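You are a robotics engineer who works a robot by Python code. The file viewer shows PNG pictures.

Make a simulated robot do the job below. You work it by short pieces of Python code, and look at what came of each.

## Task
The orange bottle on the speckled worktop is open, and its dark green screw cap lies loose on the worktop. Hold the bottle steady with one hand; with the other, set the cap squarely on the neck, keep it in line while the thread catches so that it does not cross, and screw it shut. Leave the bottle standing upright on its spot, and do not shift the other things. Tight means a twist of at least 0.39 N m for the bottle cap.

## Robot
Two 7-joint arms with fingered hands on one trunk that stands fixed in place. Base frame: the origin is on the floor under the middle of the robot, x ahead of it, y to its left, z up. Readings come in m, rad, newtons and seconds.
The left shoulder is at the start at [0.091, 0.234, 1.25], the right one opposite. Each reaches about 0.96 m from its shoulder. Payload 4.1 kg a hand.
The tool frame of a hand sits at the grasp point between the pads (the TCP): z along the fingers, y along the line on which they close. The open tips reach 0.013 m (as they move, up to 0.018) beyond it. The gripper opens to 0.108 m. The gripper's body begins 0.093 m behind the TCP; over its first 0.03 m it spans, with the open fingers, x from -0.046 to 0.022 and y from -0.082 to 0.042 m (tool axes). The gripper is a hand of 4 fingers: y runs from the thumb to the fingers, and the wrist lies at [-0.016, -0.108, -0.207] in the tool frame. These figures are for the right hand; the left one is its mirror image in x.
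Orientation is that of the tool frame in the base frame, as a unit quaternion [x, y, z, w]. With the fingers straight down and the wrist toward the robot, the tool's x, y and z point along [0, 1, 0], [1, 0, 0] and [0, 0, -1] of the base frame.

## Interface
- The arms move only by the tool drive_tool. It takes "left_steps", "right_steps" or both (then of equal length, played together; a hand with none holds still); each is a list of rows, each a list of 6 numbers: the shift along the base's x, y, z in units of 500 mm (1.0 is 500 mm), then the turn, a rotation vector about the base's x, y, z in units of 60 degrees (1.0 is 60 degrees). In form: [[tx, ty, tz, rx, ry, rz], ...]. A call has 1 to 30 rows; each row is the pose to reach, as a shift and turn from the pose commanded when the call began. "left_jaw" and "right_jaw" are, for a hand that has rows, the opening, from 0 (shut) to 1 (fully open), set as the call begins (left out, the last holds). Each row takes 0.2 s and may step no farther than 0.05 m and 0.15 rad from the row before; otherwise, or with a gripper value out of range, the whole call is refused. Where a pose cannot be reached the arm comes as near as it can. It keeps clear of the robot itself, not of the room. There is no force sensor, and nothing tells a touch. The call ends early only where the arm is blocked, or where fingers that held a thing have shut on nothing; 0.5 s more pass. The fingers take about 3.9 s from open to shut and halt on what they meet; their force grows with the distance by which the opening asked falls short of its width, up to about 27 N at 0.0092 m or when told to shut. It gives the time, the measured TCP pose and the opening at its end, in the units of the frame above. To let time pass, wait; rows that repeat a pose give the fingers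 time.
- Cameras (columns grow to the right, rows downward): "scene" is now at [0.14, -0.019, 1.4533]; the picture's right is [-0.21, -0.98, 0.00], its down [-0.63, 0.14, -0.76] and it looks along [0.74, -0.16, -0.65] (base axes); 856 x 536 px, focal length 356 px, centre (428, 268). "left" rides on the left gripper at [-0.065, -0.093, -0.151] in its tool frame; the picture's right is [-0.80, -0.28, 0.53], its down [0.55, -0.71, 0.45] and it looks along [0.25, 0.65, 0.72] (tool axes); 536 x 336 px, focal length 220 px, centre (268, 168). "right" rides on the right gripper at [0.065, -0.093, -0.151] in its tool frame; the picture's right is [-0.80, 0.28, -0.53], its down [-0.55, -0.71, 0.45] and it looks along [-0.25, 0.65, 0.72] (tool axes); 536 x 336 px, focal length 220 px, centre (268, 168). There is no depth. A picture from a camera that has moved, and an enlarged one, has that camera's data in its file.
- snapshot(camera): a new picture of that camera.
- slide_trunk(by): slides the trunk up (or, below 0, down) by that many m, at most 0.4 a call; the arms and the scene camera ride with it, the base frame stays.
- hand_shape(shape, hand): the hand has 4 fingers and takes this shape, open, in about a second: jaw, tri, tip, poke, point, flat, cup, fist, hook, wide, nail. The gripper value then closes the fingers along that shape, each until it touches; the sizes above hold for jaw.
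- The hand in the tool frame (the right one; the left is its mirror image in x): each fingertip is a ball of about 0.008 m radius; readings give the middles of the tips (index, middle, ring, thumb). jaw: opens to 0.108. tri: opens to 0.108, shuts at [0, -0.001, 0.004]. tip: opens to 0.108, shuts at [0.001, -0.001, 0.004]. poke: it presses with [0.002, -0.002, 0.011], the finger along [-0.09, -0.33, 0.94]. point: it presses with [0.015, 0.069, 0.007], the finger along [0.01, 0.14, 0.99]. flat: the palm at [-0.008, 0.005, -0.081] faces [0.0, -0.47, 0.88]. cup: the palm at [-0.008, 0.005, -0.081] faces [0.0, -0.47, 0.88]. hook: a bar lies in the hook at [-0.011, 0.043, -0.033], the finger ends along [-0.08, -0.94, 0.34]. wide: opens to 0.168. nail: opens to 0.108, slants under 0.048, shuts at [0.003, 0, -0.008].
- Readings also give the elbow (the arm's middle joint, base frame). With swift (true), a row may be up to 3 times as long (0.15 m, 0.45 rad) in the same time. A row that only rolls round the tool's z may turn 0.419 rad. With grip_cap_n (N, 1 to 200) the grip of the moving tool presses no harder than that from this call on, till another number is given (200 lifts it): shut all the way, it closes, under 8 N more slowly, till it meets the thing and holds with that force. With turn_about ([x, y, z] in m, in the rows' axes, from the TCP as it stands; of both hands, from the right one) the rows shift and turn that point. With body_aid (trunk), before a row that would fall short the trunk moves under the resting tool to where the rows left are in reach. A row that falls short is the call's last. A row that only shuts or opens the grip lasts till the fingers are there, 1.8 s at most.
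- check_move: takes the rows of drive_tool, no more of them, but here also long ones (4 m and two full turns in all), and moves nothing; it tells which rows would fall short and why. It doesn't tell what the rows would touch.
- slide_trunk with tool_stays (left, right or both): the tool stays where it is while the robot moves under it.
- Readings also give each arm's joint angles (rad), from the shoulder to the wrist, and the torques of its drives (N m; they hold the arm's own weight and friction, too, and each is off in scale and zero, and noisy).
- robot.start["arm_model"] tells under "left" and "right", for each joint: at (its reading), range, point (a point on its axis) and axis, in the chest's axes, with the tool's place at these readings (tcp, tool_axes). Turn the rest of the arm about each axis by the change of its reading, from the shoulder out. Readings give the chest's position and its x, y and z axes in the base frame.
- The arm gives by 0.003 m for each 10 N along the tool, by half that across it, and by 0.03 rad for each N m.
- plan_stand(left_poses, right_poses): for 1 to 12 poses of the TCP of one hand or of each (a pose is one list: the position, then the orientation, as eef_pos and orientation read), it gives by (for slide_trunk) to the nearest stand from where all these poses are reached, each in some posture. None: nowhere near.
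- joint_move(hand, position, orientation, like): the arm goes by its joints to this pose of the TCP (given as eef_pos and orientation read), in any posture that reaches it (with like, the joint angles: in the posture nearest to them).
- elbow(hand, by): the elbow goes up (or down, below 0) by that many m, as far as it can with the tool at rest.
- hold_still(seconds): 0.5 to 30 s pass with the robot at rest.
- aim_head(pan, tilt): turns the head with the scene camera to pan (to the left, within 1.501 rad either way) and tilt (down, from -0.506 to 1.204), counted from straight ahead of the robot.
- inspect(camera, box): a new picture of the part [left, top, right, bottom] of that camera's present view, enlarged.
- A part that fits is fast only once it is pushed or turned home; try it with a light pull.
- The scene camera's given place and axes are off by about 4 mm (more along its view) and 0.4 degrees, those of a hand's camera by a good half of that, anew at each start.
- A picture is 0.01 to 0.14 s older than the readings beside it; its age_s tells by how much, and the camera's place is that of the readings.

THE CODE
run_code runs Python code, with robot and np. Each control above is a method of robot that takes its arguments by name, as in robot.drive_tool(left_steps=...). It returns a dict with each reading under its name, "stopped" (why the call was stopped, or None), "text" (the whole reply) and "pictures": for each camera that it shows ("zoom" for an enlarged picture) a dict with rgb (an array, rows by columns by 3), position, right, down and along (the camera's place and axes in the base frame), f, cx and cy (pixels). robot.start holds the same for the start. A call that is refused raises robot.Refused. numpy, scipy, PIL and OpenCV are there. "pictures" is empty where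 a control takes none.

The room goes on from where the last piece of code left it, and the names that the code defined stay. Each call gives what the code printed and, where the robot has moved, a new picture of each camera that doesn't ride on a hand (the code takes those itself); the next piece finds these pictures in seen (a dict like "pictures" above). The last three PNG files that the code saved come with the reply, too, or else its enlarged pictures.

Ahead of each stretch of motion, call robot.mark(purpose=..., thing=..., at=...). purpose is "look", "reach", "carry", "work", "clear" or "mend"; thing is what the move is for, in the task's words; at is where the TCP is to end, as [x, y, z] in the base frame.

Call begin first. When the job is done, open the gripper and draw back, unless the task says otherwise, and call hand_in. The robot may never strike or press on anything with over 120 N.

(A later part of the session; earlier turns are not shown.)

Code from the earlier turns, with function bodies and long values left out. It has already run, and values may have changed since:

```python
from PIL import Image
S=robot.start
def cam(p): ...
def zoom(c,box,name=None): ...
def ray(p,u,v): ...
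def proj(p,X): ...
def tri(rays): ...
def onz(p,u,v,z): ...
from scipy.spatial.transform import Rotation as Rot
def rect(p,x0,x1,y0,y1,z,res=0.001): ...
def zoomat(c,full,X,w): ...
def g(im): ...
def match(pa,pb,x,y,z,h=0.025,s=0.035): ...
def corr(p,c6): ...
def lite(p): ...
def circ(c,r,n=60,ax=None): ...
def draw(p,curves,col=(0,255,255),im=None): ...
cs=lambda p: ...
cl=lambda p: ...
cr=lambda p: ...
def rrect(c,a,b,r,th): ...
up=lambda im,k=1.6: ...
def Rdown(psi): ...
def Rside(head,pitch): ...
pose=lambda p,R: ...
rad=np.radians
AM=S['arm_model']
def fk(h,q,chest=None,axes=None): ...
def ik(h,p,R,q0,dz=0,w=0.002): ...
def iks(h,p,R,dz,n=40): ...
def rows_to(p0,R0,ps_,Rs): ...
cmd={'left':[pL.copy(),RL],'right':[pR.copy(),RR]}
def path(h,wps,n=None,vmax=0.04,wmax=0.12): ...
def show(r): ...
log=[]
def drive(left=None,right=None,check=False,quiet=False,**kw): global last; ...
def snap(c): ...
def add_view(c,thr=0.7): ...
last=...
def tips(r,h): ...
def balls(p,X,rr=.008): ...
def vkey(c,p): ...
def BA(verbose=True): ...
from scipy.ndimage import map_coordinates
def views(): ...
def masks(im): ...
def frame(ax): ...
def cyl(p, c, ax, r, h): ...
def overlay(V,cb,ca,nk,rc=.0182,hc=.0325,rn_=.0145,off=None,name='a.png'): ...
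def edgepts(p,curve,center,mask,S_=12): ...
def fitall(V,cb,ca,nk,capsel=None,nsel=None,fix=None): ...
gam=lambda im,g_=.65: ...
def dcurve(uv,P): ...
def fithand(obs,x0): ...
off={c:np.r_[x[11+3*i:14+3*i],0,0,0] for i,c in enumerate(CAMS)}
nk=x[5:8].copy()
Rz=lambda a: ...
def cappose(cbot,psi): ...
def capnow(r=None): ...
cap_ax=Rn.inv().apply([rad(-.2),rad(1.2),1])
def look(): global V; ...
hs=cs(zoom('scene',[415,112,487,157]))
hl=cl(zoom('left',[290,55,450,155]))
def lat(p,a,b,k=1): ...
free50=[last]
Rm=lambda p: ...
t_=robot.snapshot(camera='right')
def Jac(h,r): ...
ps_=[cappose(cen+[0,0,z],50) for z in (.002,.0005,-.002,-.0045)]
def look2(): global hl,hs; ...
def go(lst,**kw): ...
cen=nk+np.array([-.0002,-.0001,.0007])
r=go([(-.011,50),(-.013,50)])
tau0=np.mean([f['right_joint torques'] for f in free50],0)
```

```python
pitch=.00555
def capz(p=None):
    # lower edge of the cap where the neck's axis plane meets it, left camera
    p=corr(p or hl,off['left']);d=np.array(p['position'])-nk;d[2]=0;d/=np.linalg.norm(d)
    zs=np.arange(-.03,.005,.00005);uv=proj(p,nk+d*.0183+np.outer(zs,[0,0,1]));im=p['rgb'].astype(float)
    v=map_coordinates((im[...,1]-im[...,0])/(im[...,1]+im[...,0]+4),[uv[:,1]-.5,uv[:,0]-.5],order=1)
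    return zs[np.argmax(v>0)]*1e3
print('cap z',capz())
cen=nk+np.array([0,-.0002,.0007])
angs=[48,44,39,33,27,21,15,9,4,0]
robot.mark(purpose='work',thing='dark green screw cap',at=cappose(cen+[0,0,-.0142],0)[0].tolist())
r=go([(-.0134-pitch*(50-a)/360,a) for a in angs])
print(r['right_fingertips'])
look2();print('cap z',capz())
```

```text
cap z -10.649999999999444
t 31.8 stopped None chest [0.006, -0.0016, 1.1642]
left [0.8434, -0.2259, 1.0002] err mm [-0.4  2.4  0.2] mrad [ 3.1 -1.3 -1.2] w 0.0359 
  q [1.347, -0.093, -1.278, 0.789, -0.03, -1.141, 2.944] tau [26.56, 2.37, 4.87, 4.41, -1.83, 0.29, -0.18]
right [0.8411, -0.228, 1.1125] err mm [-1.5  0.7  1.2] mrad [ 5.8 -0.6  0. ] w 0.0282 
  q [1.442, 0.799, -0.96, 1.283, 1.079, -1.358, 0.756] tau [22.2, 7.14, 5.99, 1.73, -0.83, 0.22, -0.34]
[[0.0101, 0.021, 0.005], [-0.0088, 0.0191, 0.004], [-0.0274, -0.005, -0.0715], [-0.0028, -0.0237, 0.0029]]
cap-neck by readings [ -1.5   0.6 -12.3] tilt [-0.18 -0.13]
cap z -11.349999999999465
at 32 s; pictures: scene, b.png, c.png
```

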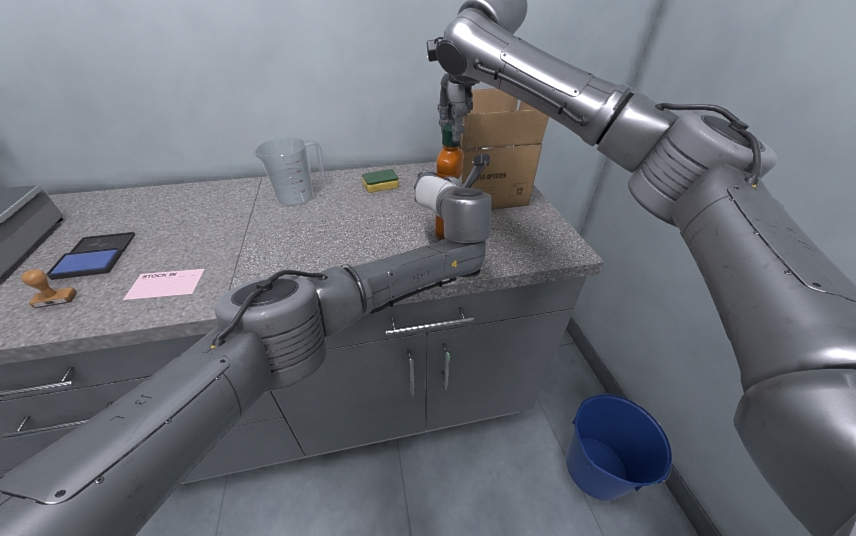

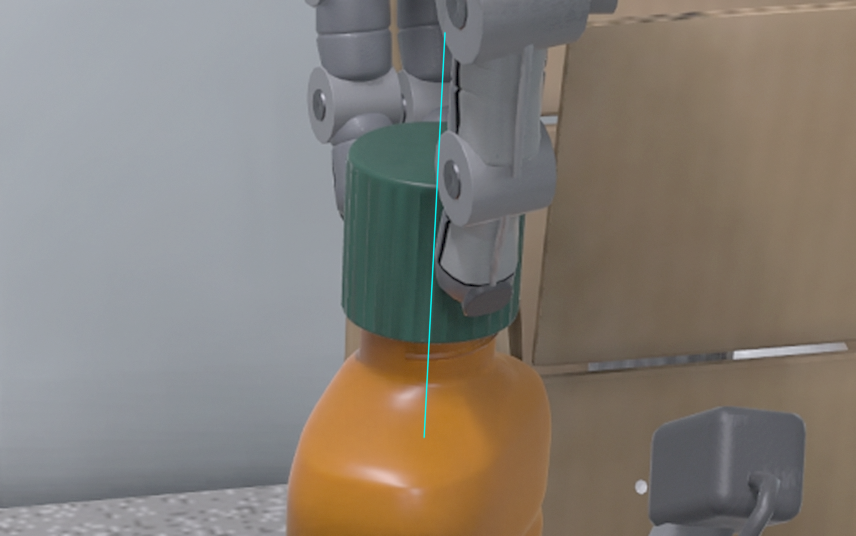

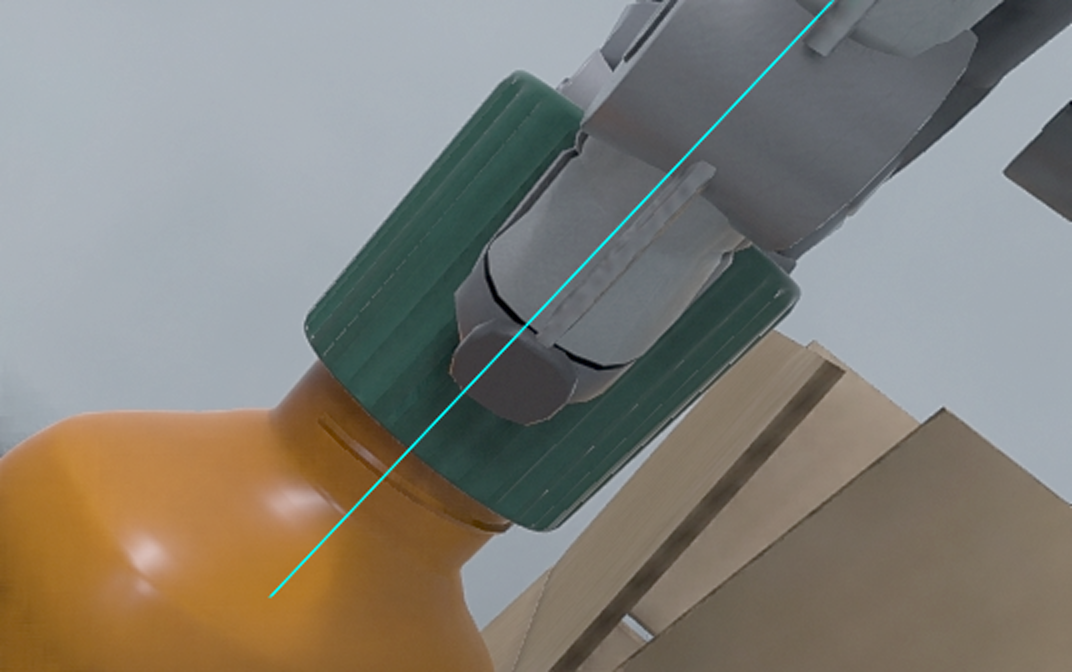

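```python
cen=nk+np.array([.0003,-.0003,.0007])
angs=[-3,-9,-16,-23,-30,-37,-44,-50,-55,-58]
lst=[(-.0132-pitch*(50-a)/360,a) for a in angs]
ps_=[cappose(cen+[0,0,z],a) for z,a in lst]
ck=robot.check_move(right_steps=rows_to(*cmd['right'],[p for p,_ in ps_],[R for _,R in ps_]))['text'];print(ck)
if 'every row' in ck:
    robot.mark(purpose='work',thing='dark green screw cap',at=ps_[-1][0].tolist())
    r=go(lst)
    print(r['right_fingertips'])
    look2();print('cap z',capz())
    Image.fromarray(up(snap('right')['rgb'],2)).save('a.png')
```

```text
every row is in reach
right fingertips at the last pose, as now bent (base frame): [[0.862, -0.243, 1.107], [0.845, -0.252, 1.107], [0.815, -0.24, 1.181], [0.828, -0.211, 1.107]]
t 34.5 stopped None chest [0.0055, -0.0011, 1.1676]
left [0.8435, -0.2262, 1.0003] err mm [-0.3  2.1  0.3] mrad [ 3.8 -4.5 -0.3] w 0.0348 
  q [1.347, -0.096, -1.281, 0.782, -0.033, -1.14, 2.948] tau [25.28, 2.9, 5.14, 4.11, -1.41, -0.14, -0.06]
right [0.8411, -0.2292, 1.111] err mm [-1.   0.9  0.4] mrad [3.6 3.6 0.9] w 0.0282 
  q [1.564, 0.546, -1.077, 0.967, 0.836, -1.819, 1.588] tau [23.94, 7.64, 3.8, 0.99, -1.29, -0.14, -0.27]
[[0.0103, 0.0203, 0.0036], [-0.0088, 0.0191, 0.004], [-0.0274, -0.005, -0.0715], [-0.0029, -0.0256, 0.0031]]
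cap-neck by readings [ -0.8   0.7 -13.7] tilt [0.29 0.02]
cap z -11.049999999999455
at 34 s; pictures: scene, b.png, c.png, a.png
```

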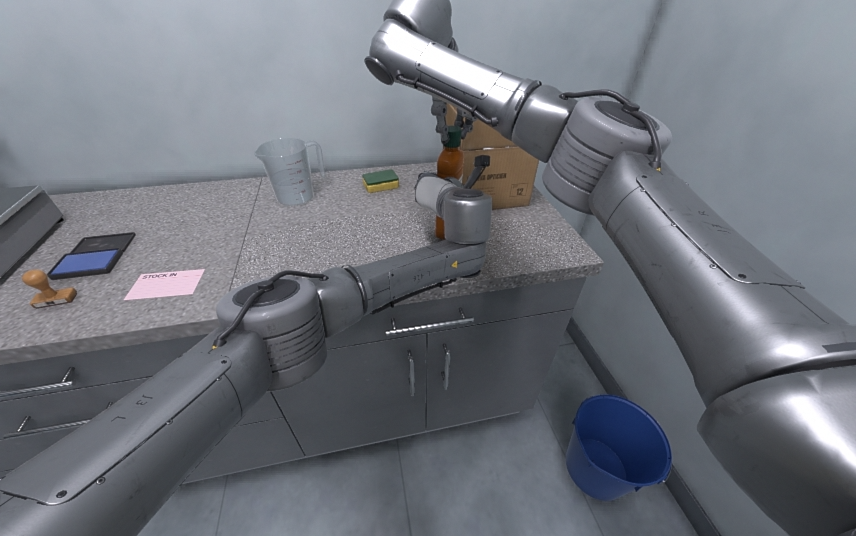

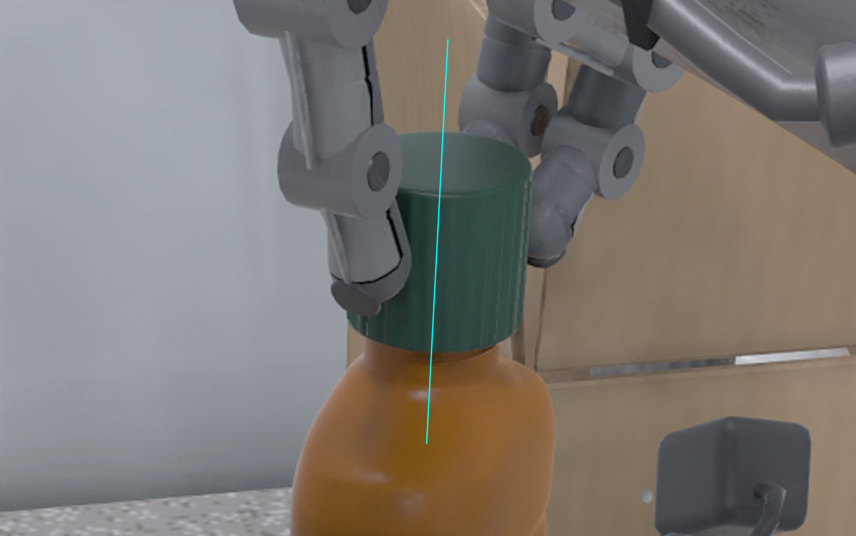

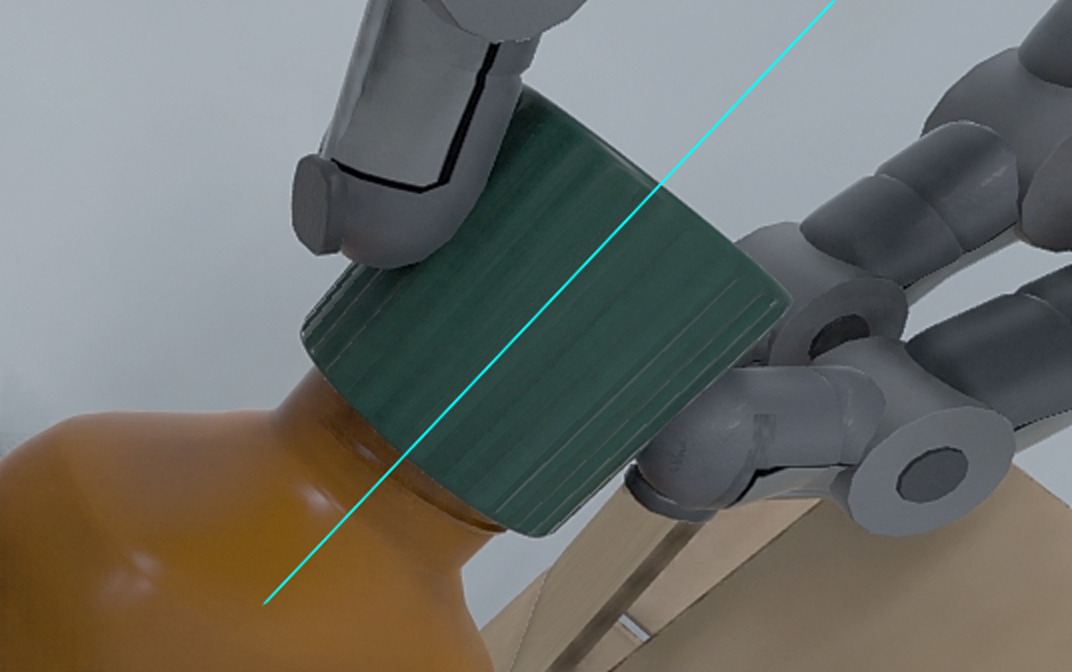

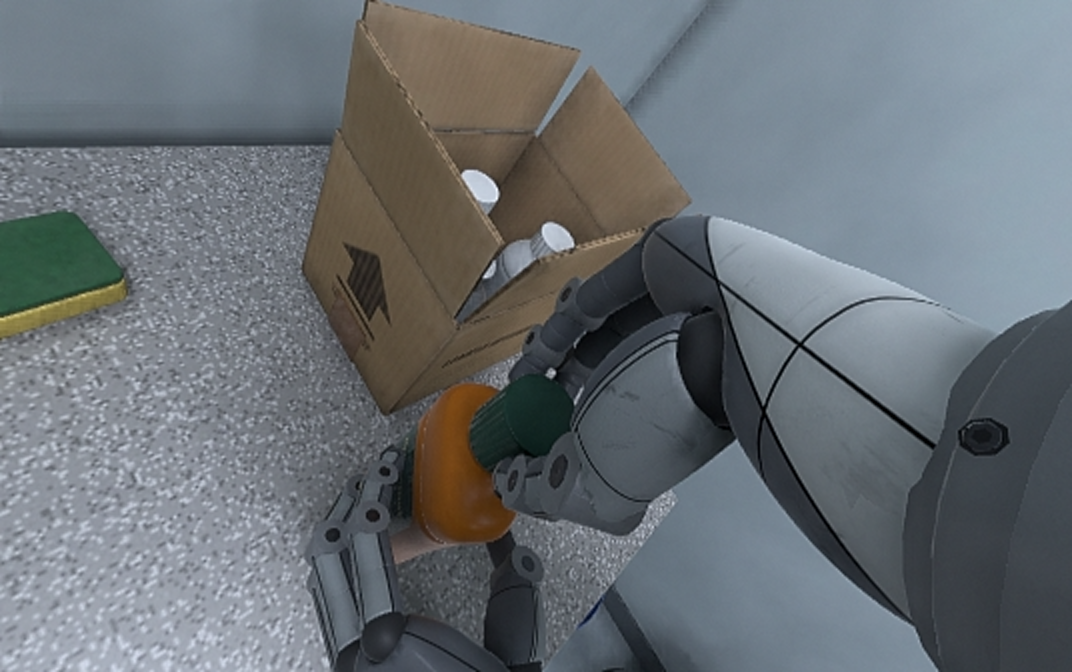

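```python
hl_ref=lite(hl)
def capz2():
    q=dict(hl_ref);q['rgb']=hl['rgb'];return round(capz(q)-1.15,2)
print(capz2())
end1=last
R46=Rdown(rad(46));cap_t=np.array([0,-.0018,.0215]);cap_ax=np.array([0,0,-1.])
cen=nk+np.array([.0002,-.0002,.0003])
def back(z0,z1,a0=-58,a1=52):
    n=15;v=np.minimum(1,np.minimum(np.arange(1,n+1),np.arange(n,0,-1))/2);t=np.cumsum(v)/v.sum()
    ps_=[tuple(cmd['right'])]+[cappose(cen+[0,0,z0+(z1-z0)*s],a0+(a1-a0)*s) for s in t]
    robot.mark(purpose='reach',thing='dark green screw cap',at=ps_[-1][0].tolist())
    return drive(right=([p for p,_ in ps_],[R for _,R in ps_]),right_jaw=0.46)
r=back(-.0138,-.0125);open2=r
look2();print('cap z',capz2())
```

```text
-12.2
t 39.2 stopped None chest [0.006, -0.0016, 1.1671]
left [0.8434, -0.226, 1.0003] err mm [-0.4  2.3  0.3] mrad [ 2.3 -4.  -1.3] w 0.035 
  q [1.346, -0.093, -1.279, 0.789, -0.033, -1.145, 2.946] tau [25.48, 1.67, 5.21, 4.42, -1.52, 0.21, -0.11]
right [0.8436, -0.2271, 1.1129] err mm [1.2 0.1 0.4] mrad [3.8 5.  1.4] w 0.0491 
  q [1.517, 0.689, -0.782, 0.815, 1.581, -1.398, -0.492] tau [26.59, 7.29, 4.39, 4.35, -0.35, 0.65, -0.24]
cap-neck by readings [  1.3  -0.  -11.8] tilt [ 0.29 -0.22]
cap z -12.3
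at 39 s; pictures: scene, b.png, c.png
```

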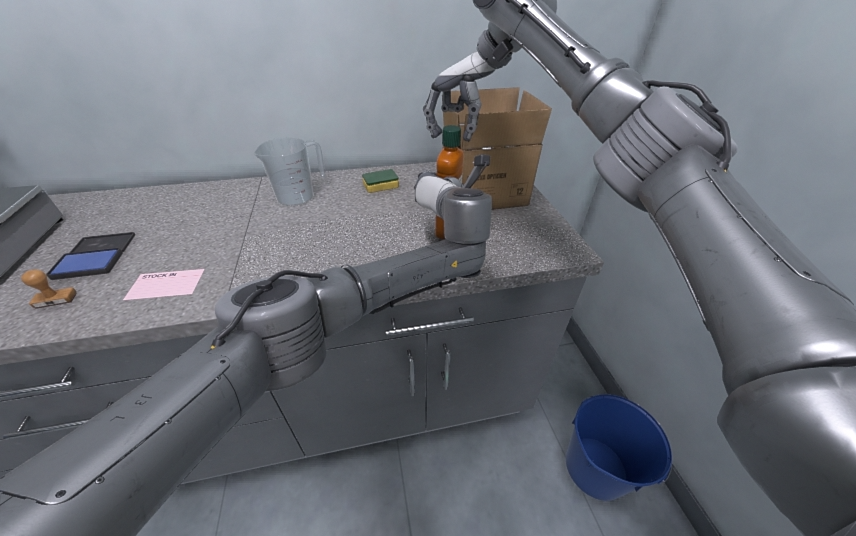

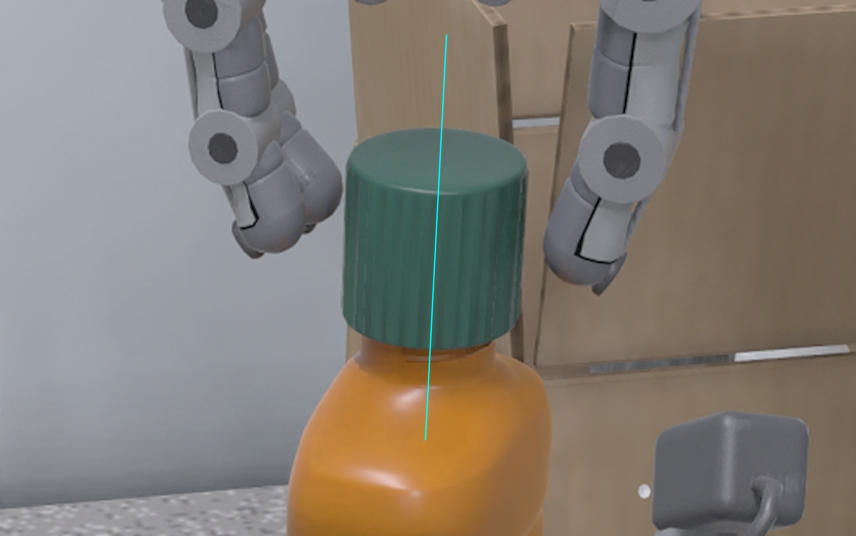

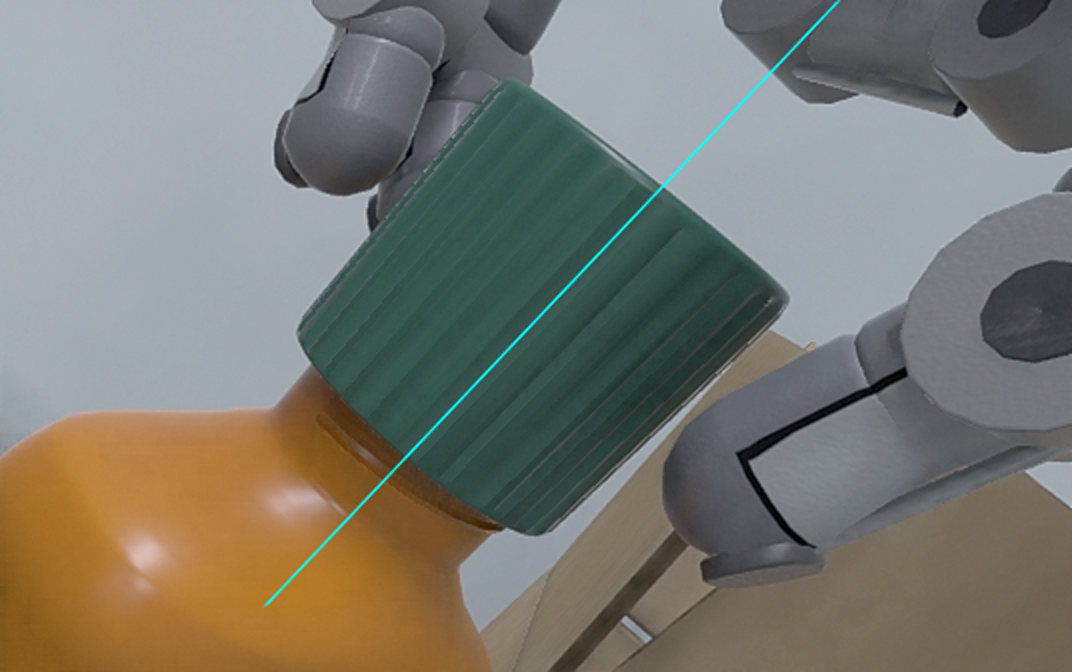

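```python
def turn(z0,a0=52,a1=-58,close=True,cap_n=15,press=.0006,feed=True,step=8.0):
    n=int(np.ceil(abs(a1-a0)/step))+1;v=np.minimum(1,np.minimum(np.arange(1,n+1),np.arange(n,0,-1))/2);t=np.cumsum(v)/v.sum()
    ps_=([tuple(cmd['right'])] if close else [])+[cappose(cen+[0,0,z0-(press+pitch*(a0-a1)/360)*s*feed],a0+(a1-a0)*s) for s in t]
    robot.mark(purpose='work',thing='dark green screw cap',at=ps_[-1][0].tolist())
    return drive(right=([p for p,_ in ps_],[R for _,R in ps_]),right_jaw=0.0,grip_cap_n=cap_n)
r=turn(-.0125);end2=r
print(r['right_fingertips'])
look2();print('cap z',capz2())
Image.fromarray(up(gam(zoom('right',[190,175,350,275])['rgb']),2)).save('a.png')
```

```text
t 43.9 stopped None chest [0.0055, -0.0008, 1.1656]
left [0.8435, -0.2262, 1.0003] err mm [-0.3  2.1  0.3] mrad [ 2.3 -4.  -1.3] w 0.035 
  q [1.347, -0.096, -1.279, 0.784, -0.031, -1.141, 2.946] tau [25.72, 1.79, 4.82, 3.81, -1.49, -0.04, -0.03]
right [0.8423, -0.2286, 1.1101] err mm [ 0.1  1.5 -0.1] mrad [ 0.8  4.4 -1.6] w 0.0259 
  q [1.583, 0.539, -1.108, 0.93, 0.873, -1.812, 1.578] tau [24.19, 7.94, 3.99, 1.22, -1.44, 0.04, -0.25]
[[0.0104, 0.0202, 0.0038], [-0.0092, 0.02, 0.0051], [-0.0269, -0.0039, -0.0708], [-0.0021, -0.0248, 0.0029]]
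cap-neck by readings [  0.2   1.3 -14.6] tilt [ 0.25 -0.05]
cap z -13.8
at 44 s; pictures: scene, b.png, c.png, a.png
```

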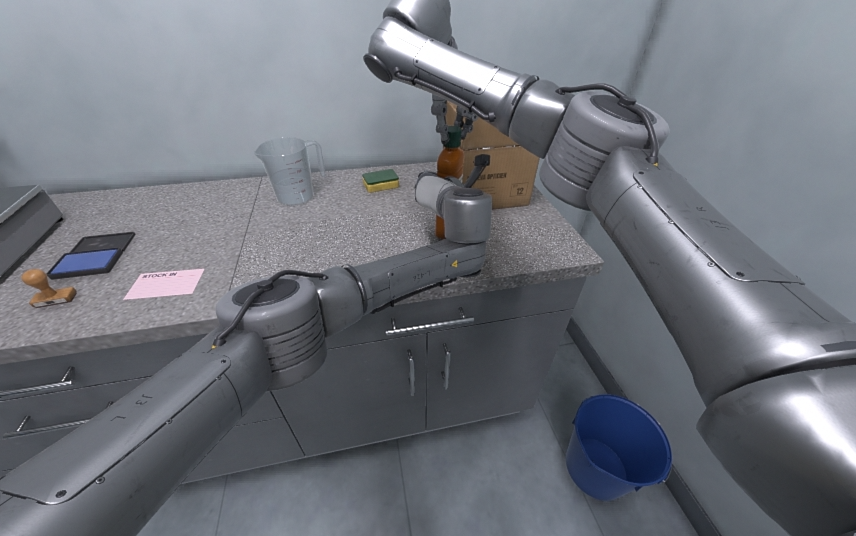

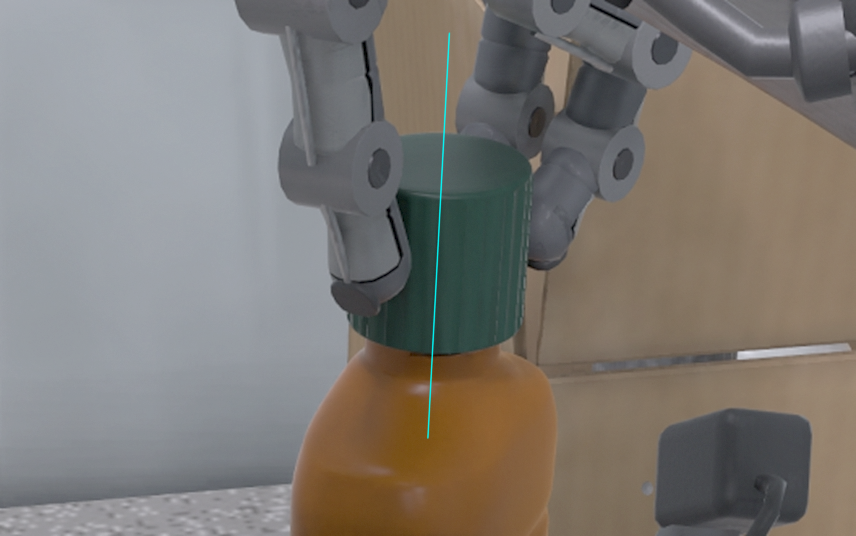

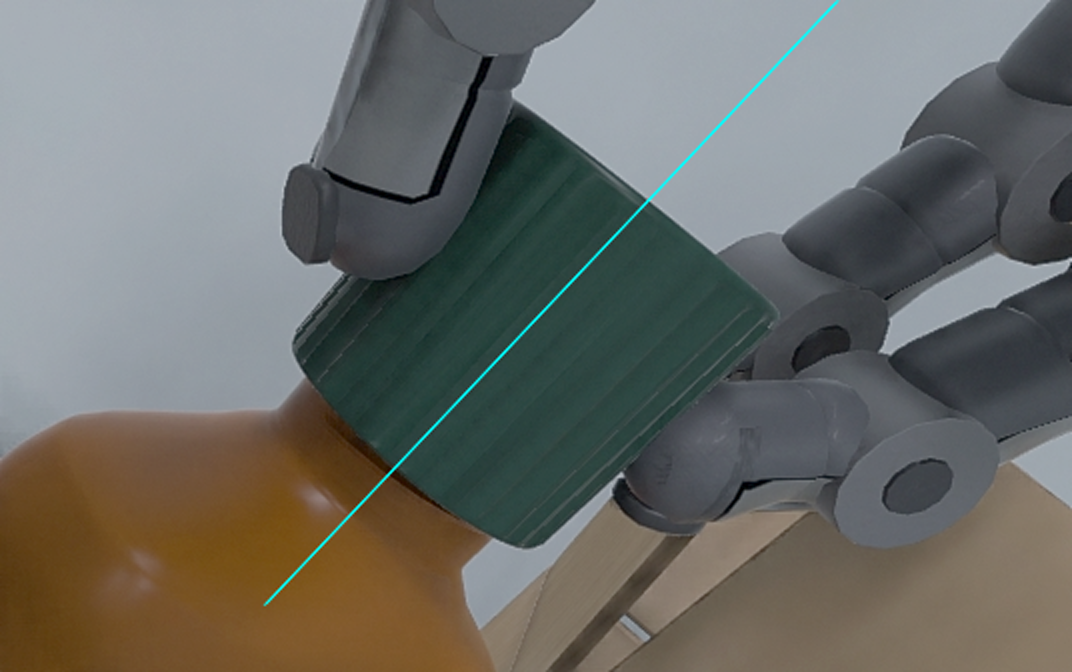

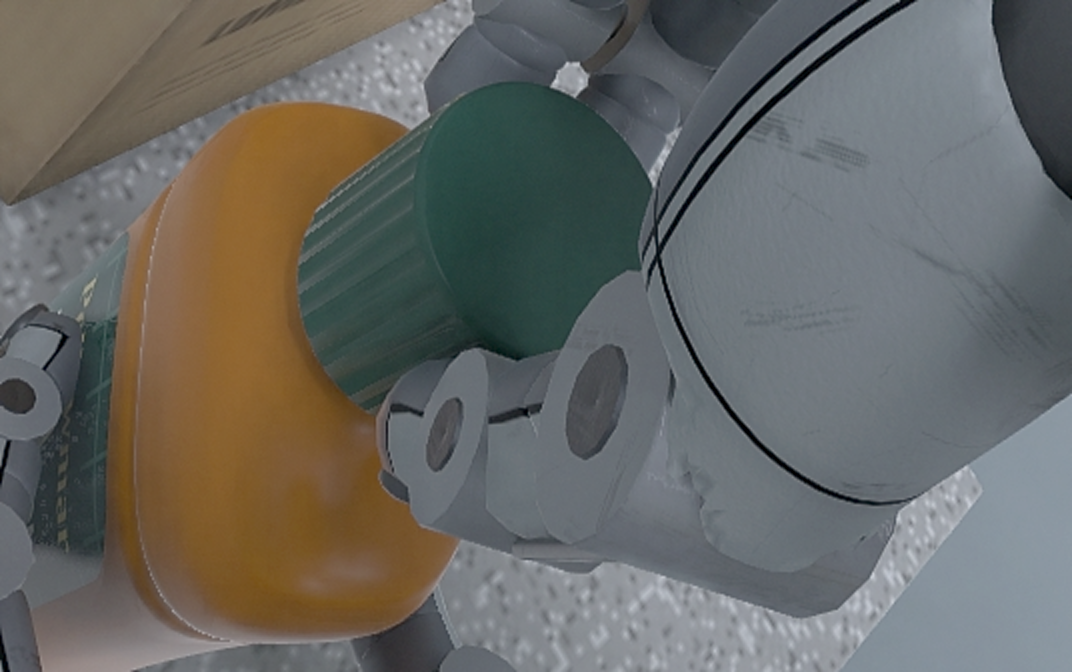

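```python
pitch=.0052
r=back(-.0146,-.0141);open3=r
r=turn(-.0141);end3=r
print(r['right_fingertips'])
look2();print('cap z',capz2())
Image.fromarray(up(gam(zoom('right',[190,175,350,275])['rgb']),2)).save('a.png')
```

```text
t 48.6 stopped None chest [0.0063, -0.0017, 1.1634]
left [0.8431, -0.2279, 1.0007] err mm [-0.7  0.4  0.7] mrad [ 0.5 -0.4 -0.7] w 0.035 
  q [1.347, -0.091, -1.274, 0.794, -0.03, -1.147, 2.943] tau [26.62, 2.78, 4.88, 4.35, -1.8, 0.41, -0.2]
right [0.8436, -0.2266, 1.1106] err mm [ 1.2  0.6 -0.3] mrad [3.8 5.  3.3] w 0.0496 
  q [1.522, 0.696, -0.806, 0.813, 1.604, -1.388, -0.496] tau [26.12, 7.99, 4.67, 4.07, -0.43, 0.73, -0.27]
t 53.9 stopped None chest [0.0077, -0.0007, 1.1641]
left [0.8436, -0.2282, 1.0011] err mm [-0.2  0.1  1.1] mrad [ 1.6 -0.8 -2.2] w 0.0349 
  q [1.349, -0.096, -1.278, 0.784, -0.031, -1.14, 2.944] tau [24.96, 0.24, 4.7, 4.1, -1.18, 0.27, -0.17]
right [0.843, -0.2304, 1.1084] err mm [ 0.8 -0.3 -0.3] mrad [-1.9 -0.6  0.8] w 0.0285 
  q [1.592, 0.555, -1.148, 0.949, 0.908, -1.794, 1.599] tau [26.64, 7.53, 4.88, 0.92, -1.67, 0.34, -0.18]
[[0.0087, 0.0198, 0.0042], [-0.0092, 0.0192, 0.0039], [-0.0266, -0.0052, -0.0708], [-0.0018, -0.0251, 0.0031]]
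cap-neck by readings [  1.   -0.5 -16.3] tilt [-0.03  0.11]
cap z -14.9
at 54 s; pictures: scene, b.png, c.png, a.png
```

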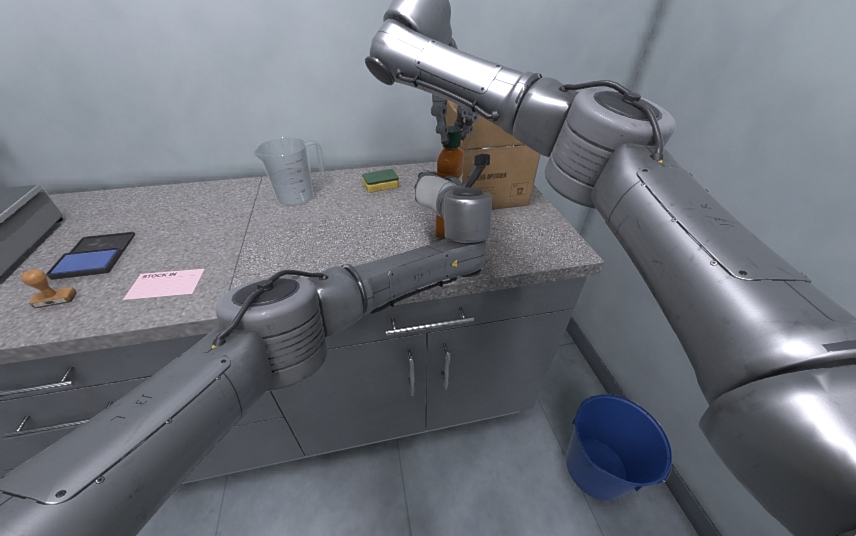

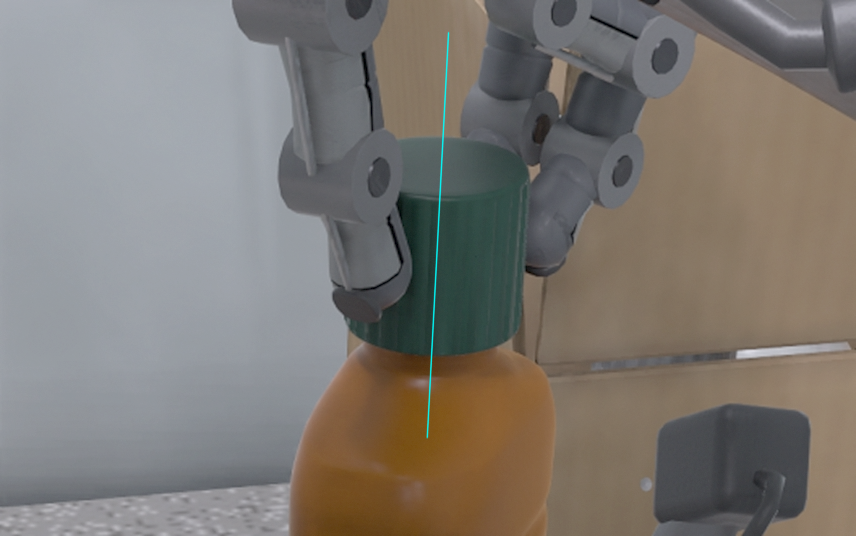

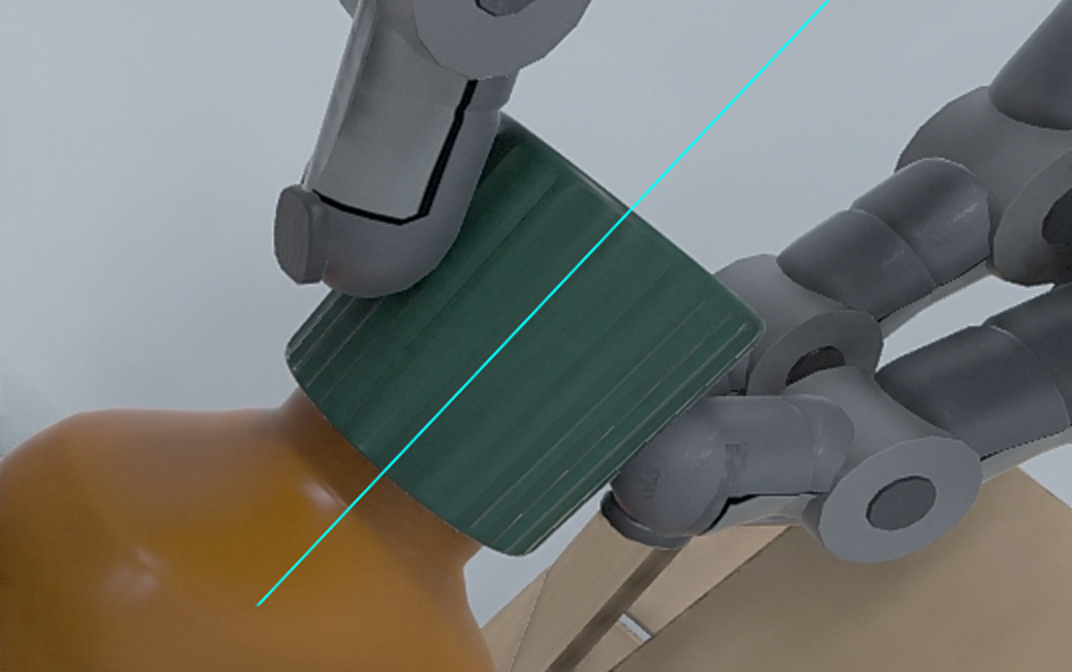

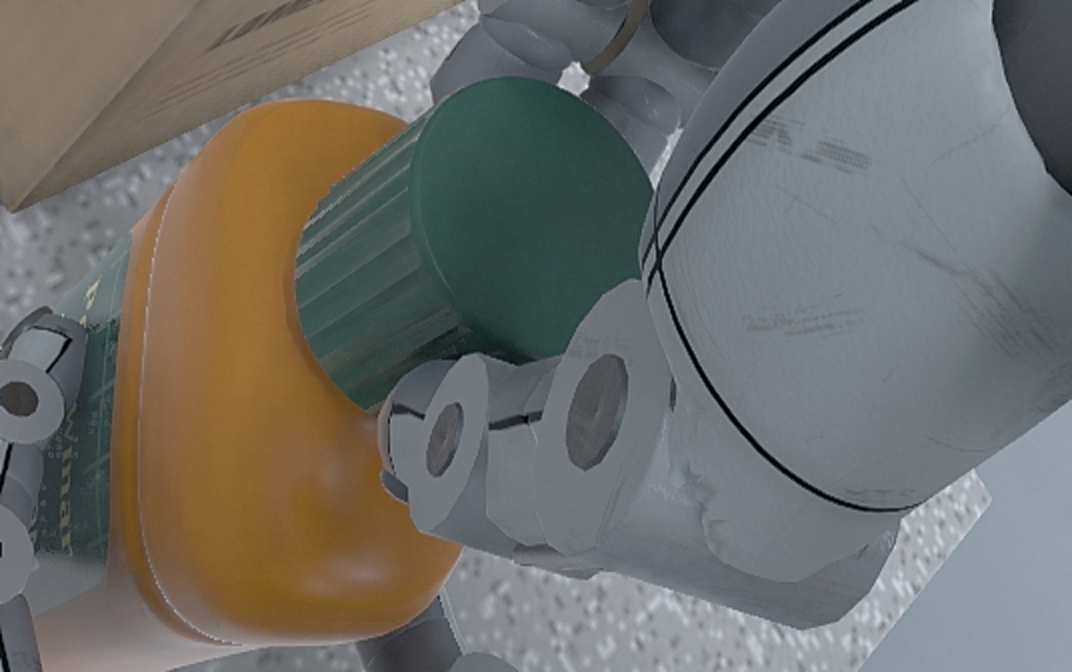

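```python
def gfeat(h,r):
    q=r[h+'_joint angles'];m=AM[h];T=np.eye(4);ch=np.array(r['chest position']);Rc=np.array(r['chest axes']).T
    p,Rt,P,A=fk(h,q,ch,r['chest axes']);cols=[];Rs=[]
    for i in range(7):
        a=np.array(m['axis'][i]);a=a/np.linalg.norm(a);T[:3,:3]=T[:3,:3]@Rot.from_rotvec(a*(q[i]-m['at'][i])).as_matrix();Rs.append(Rc@T[:3,:3])
    up_=np.array([0,0,9.81])
    for i in range(7):
        msk=(np.arange(7)<=i)
        cols.append(msk*np.einsum('ij,ij->i',A,np.cross(P[i]-P,up_)))
        for k in range(3): cols.append(0.08*msk*(A@np.cross(Rs[i][:,k],up_)))
    return np.hstack([np.array(cols).T,np.diag([.5,.5,.3,.3,.1,.1,.1])])
sig=np.array([.45,.4,.25,.3,.08,.07,.035])
freeR=[S]+[l[0] for l in log if l[0]['t']<28.5 and abs(l[0]['t']-14.9)>.2]+[open2,open3]
def wrench(rs,free=None):
    free=free or freeR;n=35;A=[];b=[];m=len(rs)
    for r in free:A.append(np.hstack([gfeat('right',r),np.zeros((7,6*m))])/sig[:,None]);b.append(np.array(r['right_joint torques'])/sig)
    for k,r in enumerate(rs):
        Z=np.zeros((7,6*m));Z[:,6*k:6*k+6]=Jac('right',r).T;A.append(np.hstack([gfeat('right',r),Z])/sig[:,None]);b.append(np.array(r['right_joint torques'])/sig)
    pri=np.r_[np.ones(n)*1.5,np.concatenate([[4,4,5,.06,.06,.04 if r in (end1,end2) else 1] for r in rs])]
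    A.append(np.diag(1/pri));b.append(np.zeros(len(pri)));A=np.vstack(A);b=np.concatenate(b)
    x_=np.linalg.lstsq(A,b,rcond=None)[0];sd=np.sqrt(np.diag(np.linalg.inv(A.T@A)))
    print('free rms',np.sqrt(np.mean(((A@x_-b)[:7*len(free)].reshape(-1,7))**2,0)).round(2))
    for k,r in enumerate(rs):print(r['t'],x_[n+6*k:n+6*k+6].round(2),'+-',sd[n+6*k+5].round(2))
wrench([l[0] for l in log if 29<l[0]['t']<32]+[end1,end2,end3])
```

```text
free rms [0.73 0.84 0.56 0.88 0.63 0.46 0.84]
29.2 [-1.05 -0.56 -2.08 -0.01  0.01  0.08] +- 0.06
31.8 [-0.53 -0.2  -2.98  0.02  0.01  0.03] +- 0.06
34.5 [ 0.87 -1.43 -2.82 -0.01 -0.01 -0.01] +- 0.03
43.9 [ 1.53 -1.25 -2.21 -0.01 -0.    0.  ] +- 0.03
53.9 [ 2.16  0.01  0.35  0.02  0.01 -0.01] +- 0.06
at 54 s; pictures: none, as the robot has not moved
```

```python
r=back(-.0162,-.0155);freeR.append(r)
look2();print('cap z',capz2())
r=turn(-.0155);end4=r
print(r['right_fingertips'])
look2();print('cap z',capz2())
wrench([end1,end2,end3,end4])
Image.fromarray(up(gam(zoom('right',[190,175,350,275])['rgb']),2)).save('a.png')
```

```text
t 59.3 stopped None chest [0.0061, -0.0019, 1.1653]
left [0.8431, -0.2278, 1.0008] err mm [-0.7  0.5  0.8] mrad [ 1.6 -0.8 -2.2] w 0.0356 
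  q [1.346, -0.093, -1.278, 0.789, -0.033, -1.143, 2.946] tau [26.19, 1.39, 4.88, 4.01, -1.78, 0.36, -0.2]
right [0.8431, -0.2277, 1.1089] err mm [ 0.7 -0.5 -0.6] mrad [0.7 1.9 1.4] w 0.0502 
  q [1.524, 0.71, -0.845, 0.834, 1.628, -1.365, -0.487] tau [25.72, 7.46, 5.04, 3.4, -0.3, 0.69, -0.3]
cap-neck by readings [  0.9  -0.7 -15.8] tilt [ 0.11 -0.04]
cap z -15.45
t 64.0 stopped None chest [0.0074, -0.0003, 1.1647]
left [0.8433, -0.228, 1.0009] err mm [-0.5  0.3  0.9] mrad [ 1.6 -0.8 -2.2] w 0.0351 
  q [1.347, -0.094, -1.276, 0.789, -0.031, -1.143, 2.944] tau [25.79, 2.21, 5.03, 3.8, -1.74, 0.29, -0.15]
right [0.8417, -0.2295, 1.1089] err mm [-0.5  0.6  1.6] mrad [5.2 3.6 2.8] w 0.03 
  q [1.6, 0.567, -1.173, 0.963, 0.939, -1.787, 1.609] tau [25.81, 7.74, 5.18, 0.72, -1.54, -0.05, -0.23]
[[0.0101, 0.0215, 0.0037], [-0.0087, 0.0208, 0.004], [-0.0265, -0.0047, -0.0708], [-0.0022, -0.0259, 0.0029]]
cap-neck by readings [ -0.4   0.5 -15.8] tilt [ 0.21 -0.3 ]
cap z -17.05
free rms [0.71 0.82 0.57 0.84 0.62 0.46 0.83]
34.5 [ 1.   -1.41 -2.83 -0.01 -0.01 -0.01] +- 0.03
43.9 [ 1.65 -1.23 -2.21 -0.01 -0.    0.  ] +- 0.03
53.9 [ 2.28  0.02  0.33  0.01  0.01 -0.01] +- 0.06
64.0 [ 0.6  -0.33  0.05  0.02  0.01 -0.03] +- 0.06
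at 64 s; pictures: scene, b.png, c.png, a.png
```

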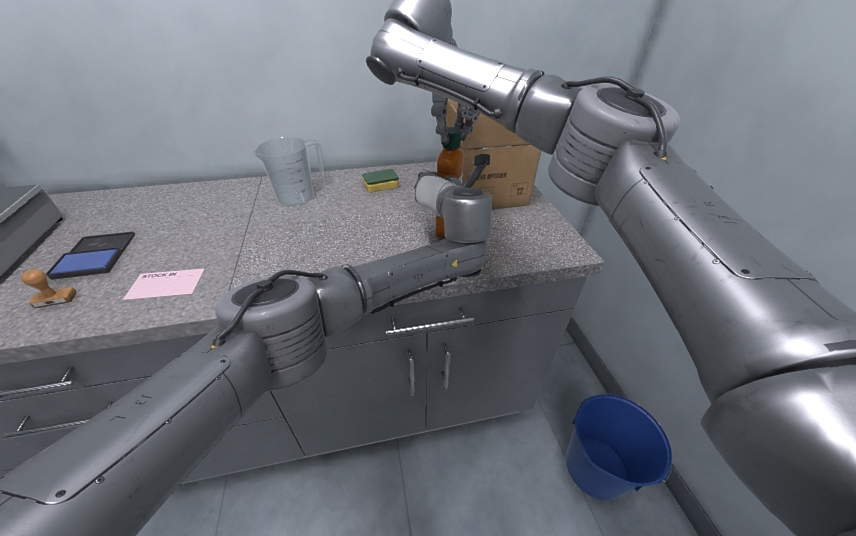

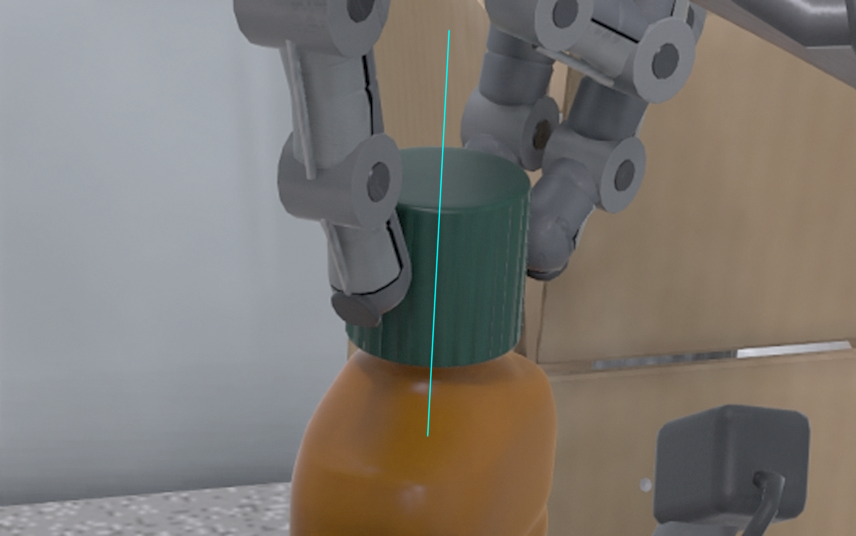

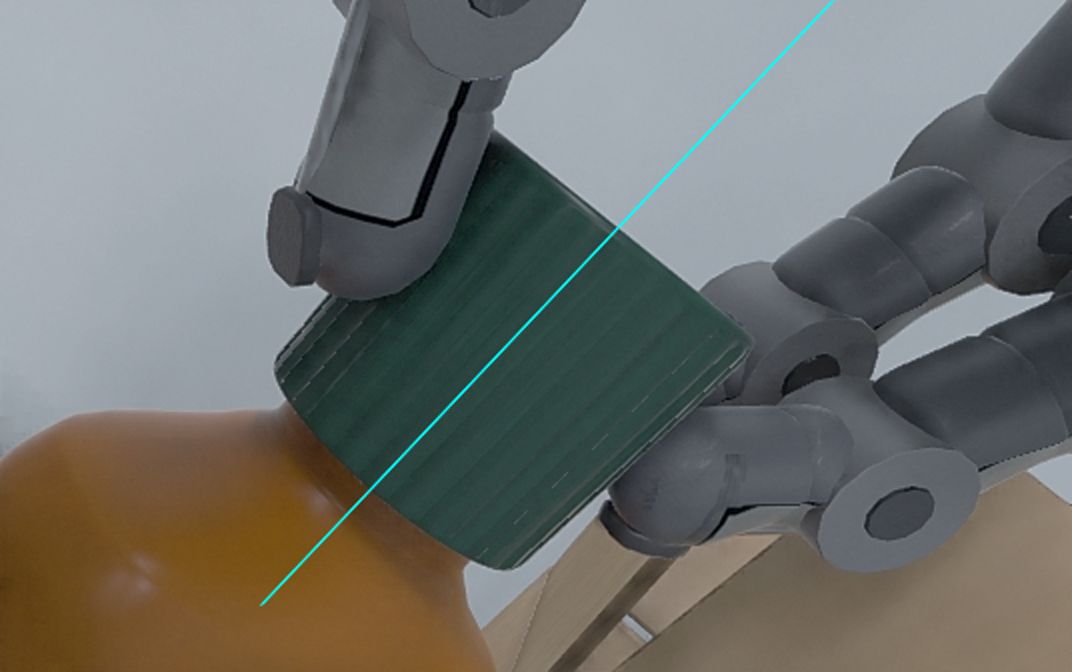

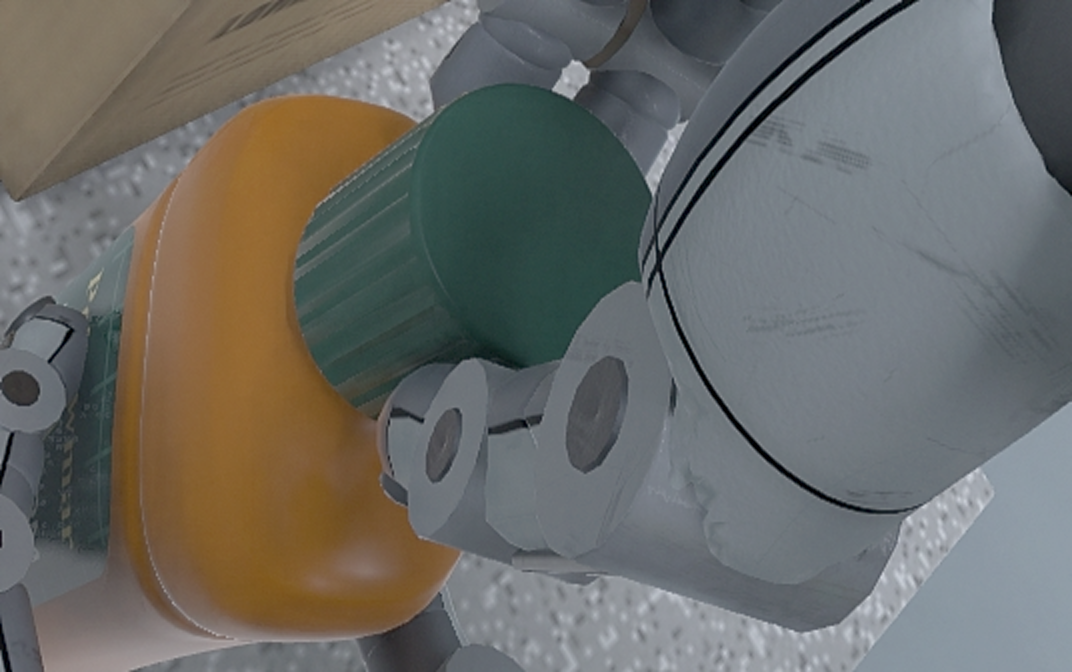

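```python
def wrench(rs,free=None,quiet=False):
    free=free or freeR;n=35;A=[];b=[];zero=list(zeroR);rs=zero+list(rs);m=len(rs)
    for r in free:A.append(np.hstack([gfeat('right',r),np.zeros((7,6*m))])/sig[:,None]);b.append(np.array(r['right_joint torques'])/sig)
    for k,r in enumerate(rs):
        Z=np.zeros((7,6*m));Z[:,6*k:6*k+6]=Jac('right',r).T;A.append(np.hstack([gfeat('right',r),Z])/sig[:,None]);b.append(np.array(r['right_joint torques'])/sig)
    pri=np.r_[np.ones(n)*1.5,np.concatenate([[4,4,5,.06,.06,.04 if k<len(zero) else 2] for k,r in enumerate(rs)])]
    A.append(np.diag(1/pri));b.append(np.zeros(len(pri)));A=np.vstack(A);b=np.concatenate(b)
    x_=np.linalg.lstsq(A,b,rcond=None)[0];sd=np.sqrt(np.diag(np.linalg.inv(A.T@A)))
    for k,r in enumerate(rs):
        if k>=len(zero):print('wrench',r['t'],x_[n+6*k:n+6*k+6].round(2),'+-',sd[n+6*k+5].round(2))
    return -x_[-1]
zeroR=[end1,end2,end3,end4]
r=back(-.0176,-.0172);freeR.append(r)
r=turn(-.0172,52,-3,press=.0003);look2();print('cap z',capz2())
if wrench([r])<.13:
    r=turn(-.0183,-3,-58,close=False,press=.0003);look2();print('cap z',capz2());wrench([r])
print(r['right_fingertips'])
Image.fromarray(up(gam(zoom('right',[190,175,350,275])['rgb']),2)).save('a.png')
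```

```text
t 68.7 stopped None chest [0.0065, -0.0024, 1.1659]
left [0.843, -0.2279, 1.0009] err mm [-0.8  0.4  0.9] mrad [ 1.6 -2.5  0.8] w 0.0358 
  q [1.344, -0.094, -1.278, 0.787, -0.035, -1.143, 2.946] tau [25.97, 1.8, 5.26, 4.31, -1.52, 0.3, -0.18]
right [0.8421, -0.2275, 1.1085] err mm [-0.3 -0.3  0.7] mrad [ 4.4  0.6 -1.2] w 0.0497 
  q [1.52, 0.719, -0.859, 0.845, 1.646, -1.351, -0.483] tau [26.39, 6.99, 4.81, 3.5, -0.4, 0.71, -0.25]
t 72.1 stopped None chest [0.0069, -0.0037, 1.165]
left [0.8429, -0.2282, 1.001] err mm [-0.9  0.1  1. ] mrad [ 0.5 -0.4 -0.7] w 0.0352 
  q [1.346, -0.093, -1.278, 0.789, -0.033, -1.141, 2.944] tau [25.51, 2.57, 4.62, 4.13, -1.65, 0.16, 0.01]
right [0.8407, -0.2286, 1.1068] err mm [-2.3  0.1  0.1] mrad [ 1.3 -4.3  1.5] w 0.0295 
  q [1.489, 0.822, -1.08, 1.293, 1.115, -1.328, 0.841] tau [23.98, 7.31, 6.59, 1.08, -1.36, 0.47, -0.33]
cap-neck by readings [ -2.   -0.1 -17.9] tilt [-0.25 -0.07]
cap z -18.0
wrench 72.1 [ 0.9  -0.39 -1.11 -0.01 -0.    0.05] +- 0.05
t 74.2 stopped None chest [0.0076, -0.0016, 1.1641]
left [0.843, -0.2284, 1.001] err mm [-0.8 -0.1  1. ] mrad [ 0.5 -0.4 -0.7] w 0.0354 
  q [1.347, -0.094, -1.276, 0.787, -0.033, -1.143, 2.943] tau [25.22, 3.35, 4.68, 3.16, -1.48, -0.34, -0.08]
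right [0.8412, -0.2305, 1.1072] err mm [-1.  -0.4  1.6] mrad [3.8 1.1 0.8] w 0.0289 
  q [1.609, 0.578, -1.206, 0.977, 0.969, -1.777, 1.627] tau [25.31, 9.17, 4.59, 0.36, -1.7, -0.33, -0.31]
cap-neck by readings [ -0.8  -0.5 -17.5] tilt [ 0.06 -0.22]
cap z -18.8
wrench 74.2 [ 0.34 -2.2  -0.26  0.01 -0.    0.04] +- 0.06
[[0.0097, 0.0207, 0.0039], [-0.0086, 0.0203, 0.0037], [-0.0276, -0.0043, -0.0705], [-0.0017, -0.0238, 0.0025]]
at 74 s; pictures: scene, b.png, c.png, a.png
```

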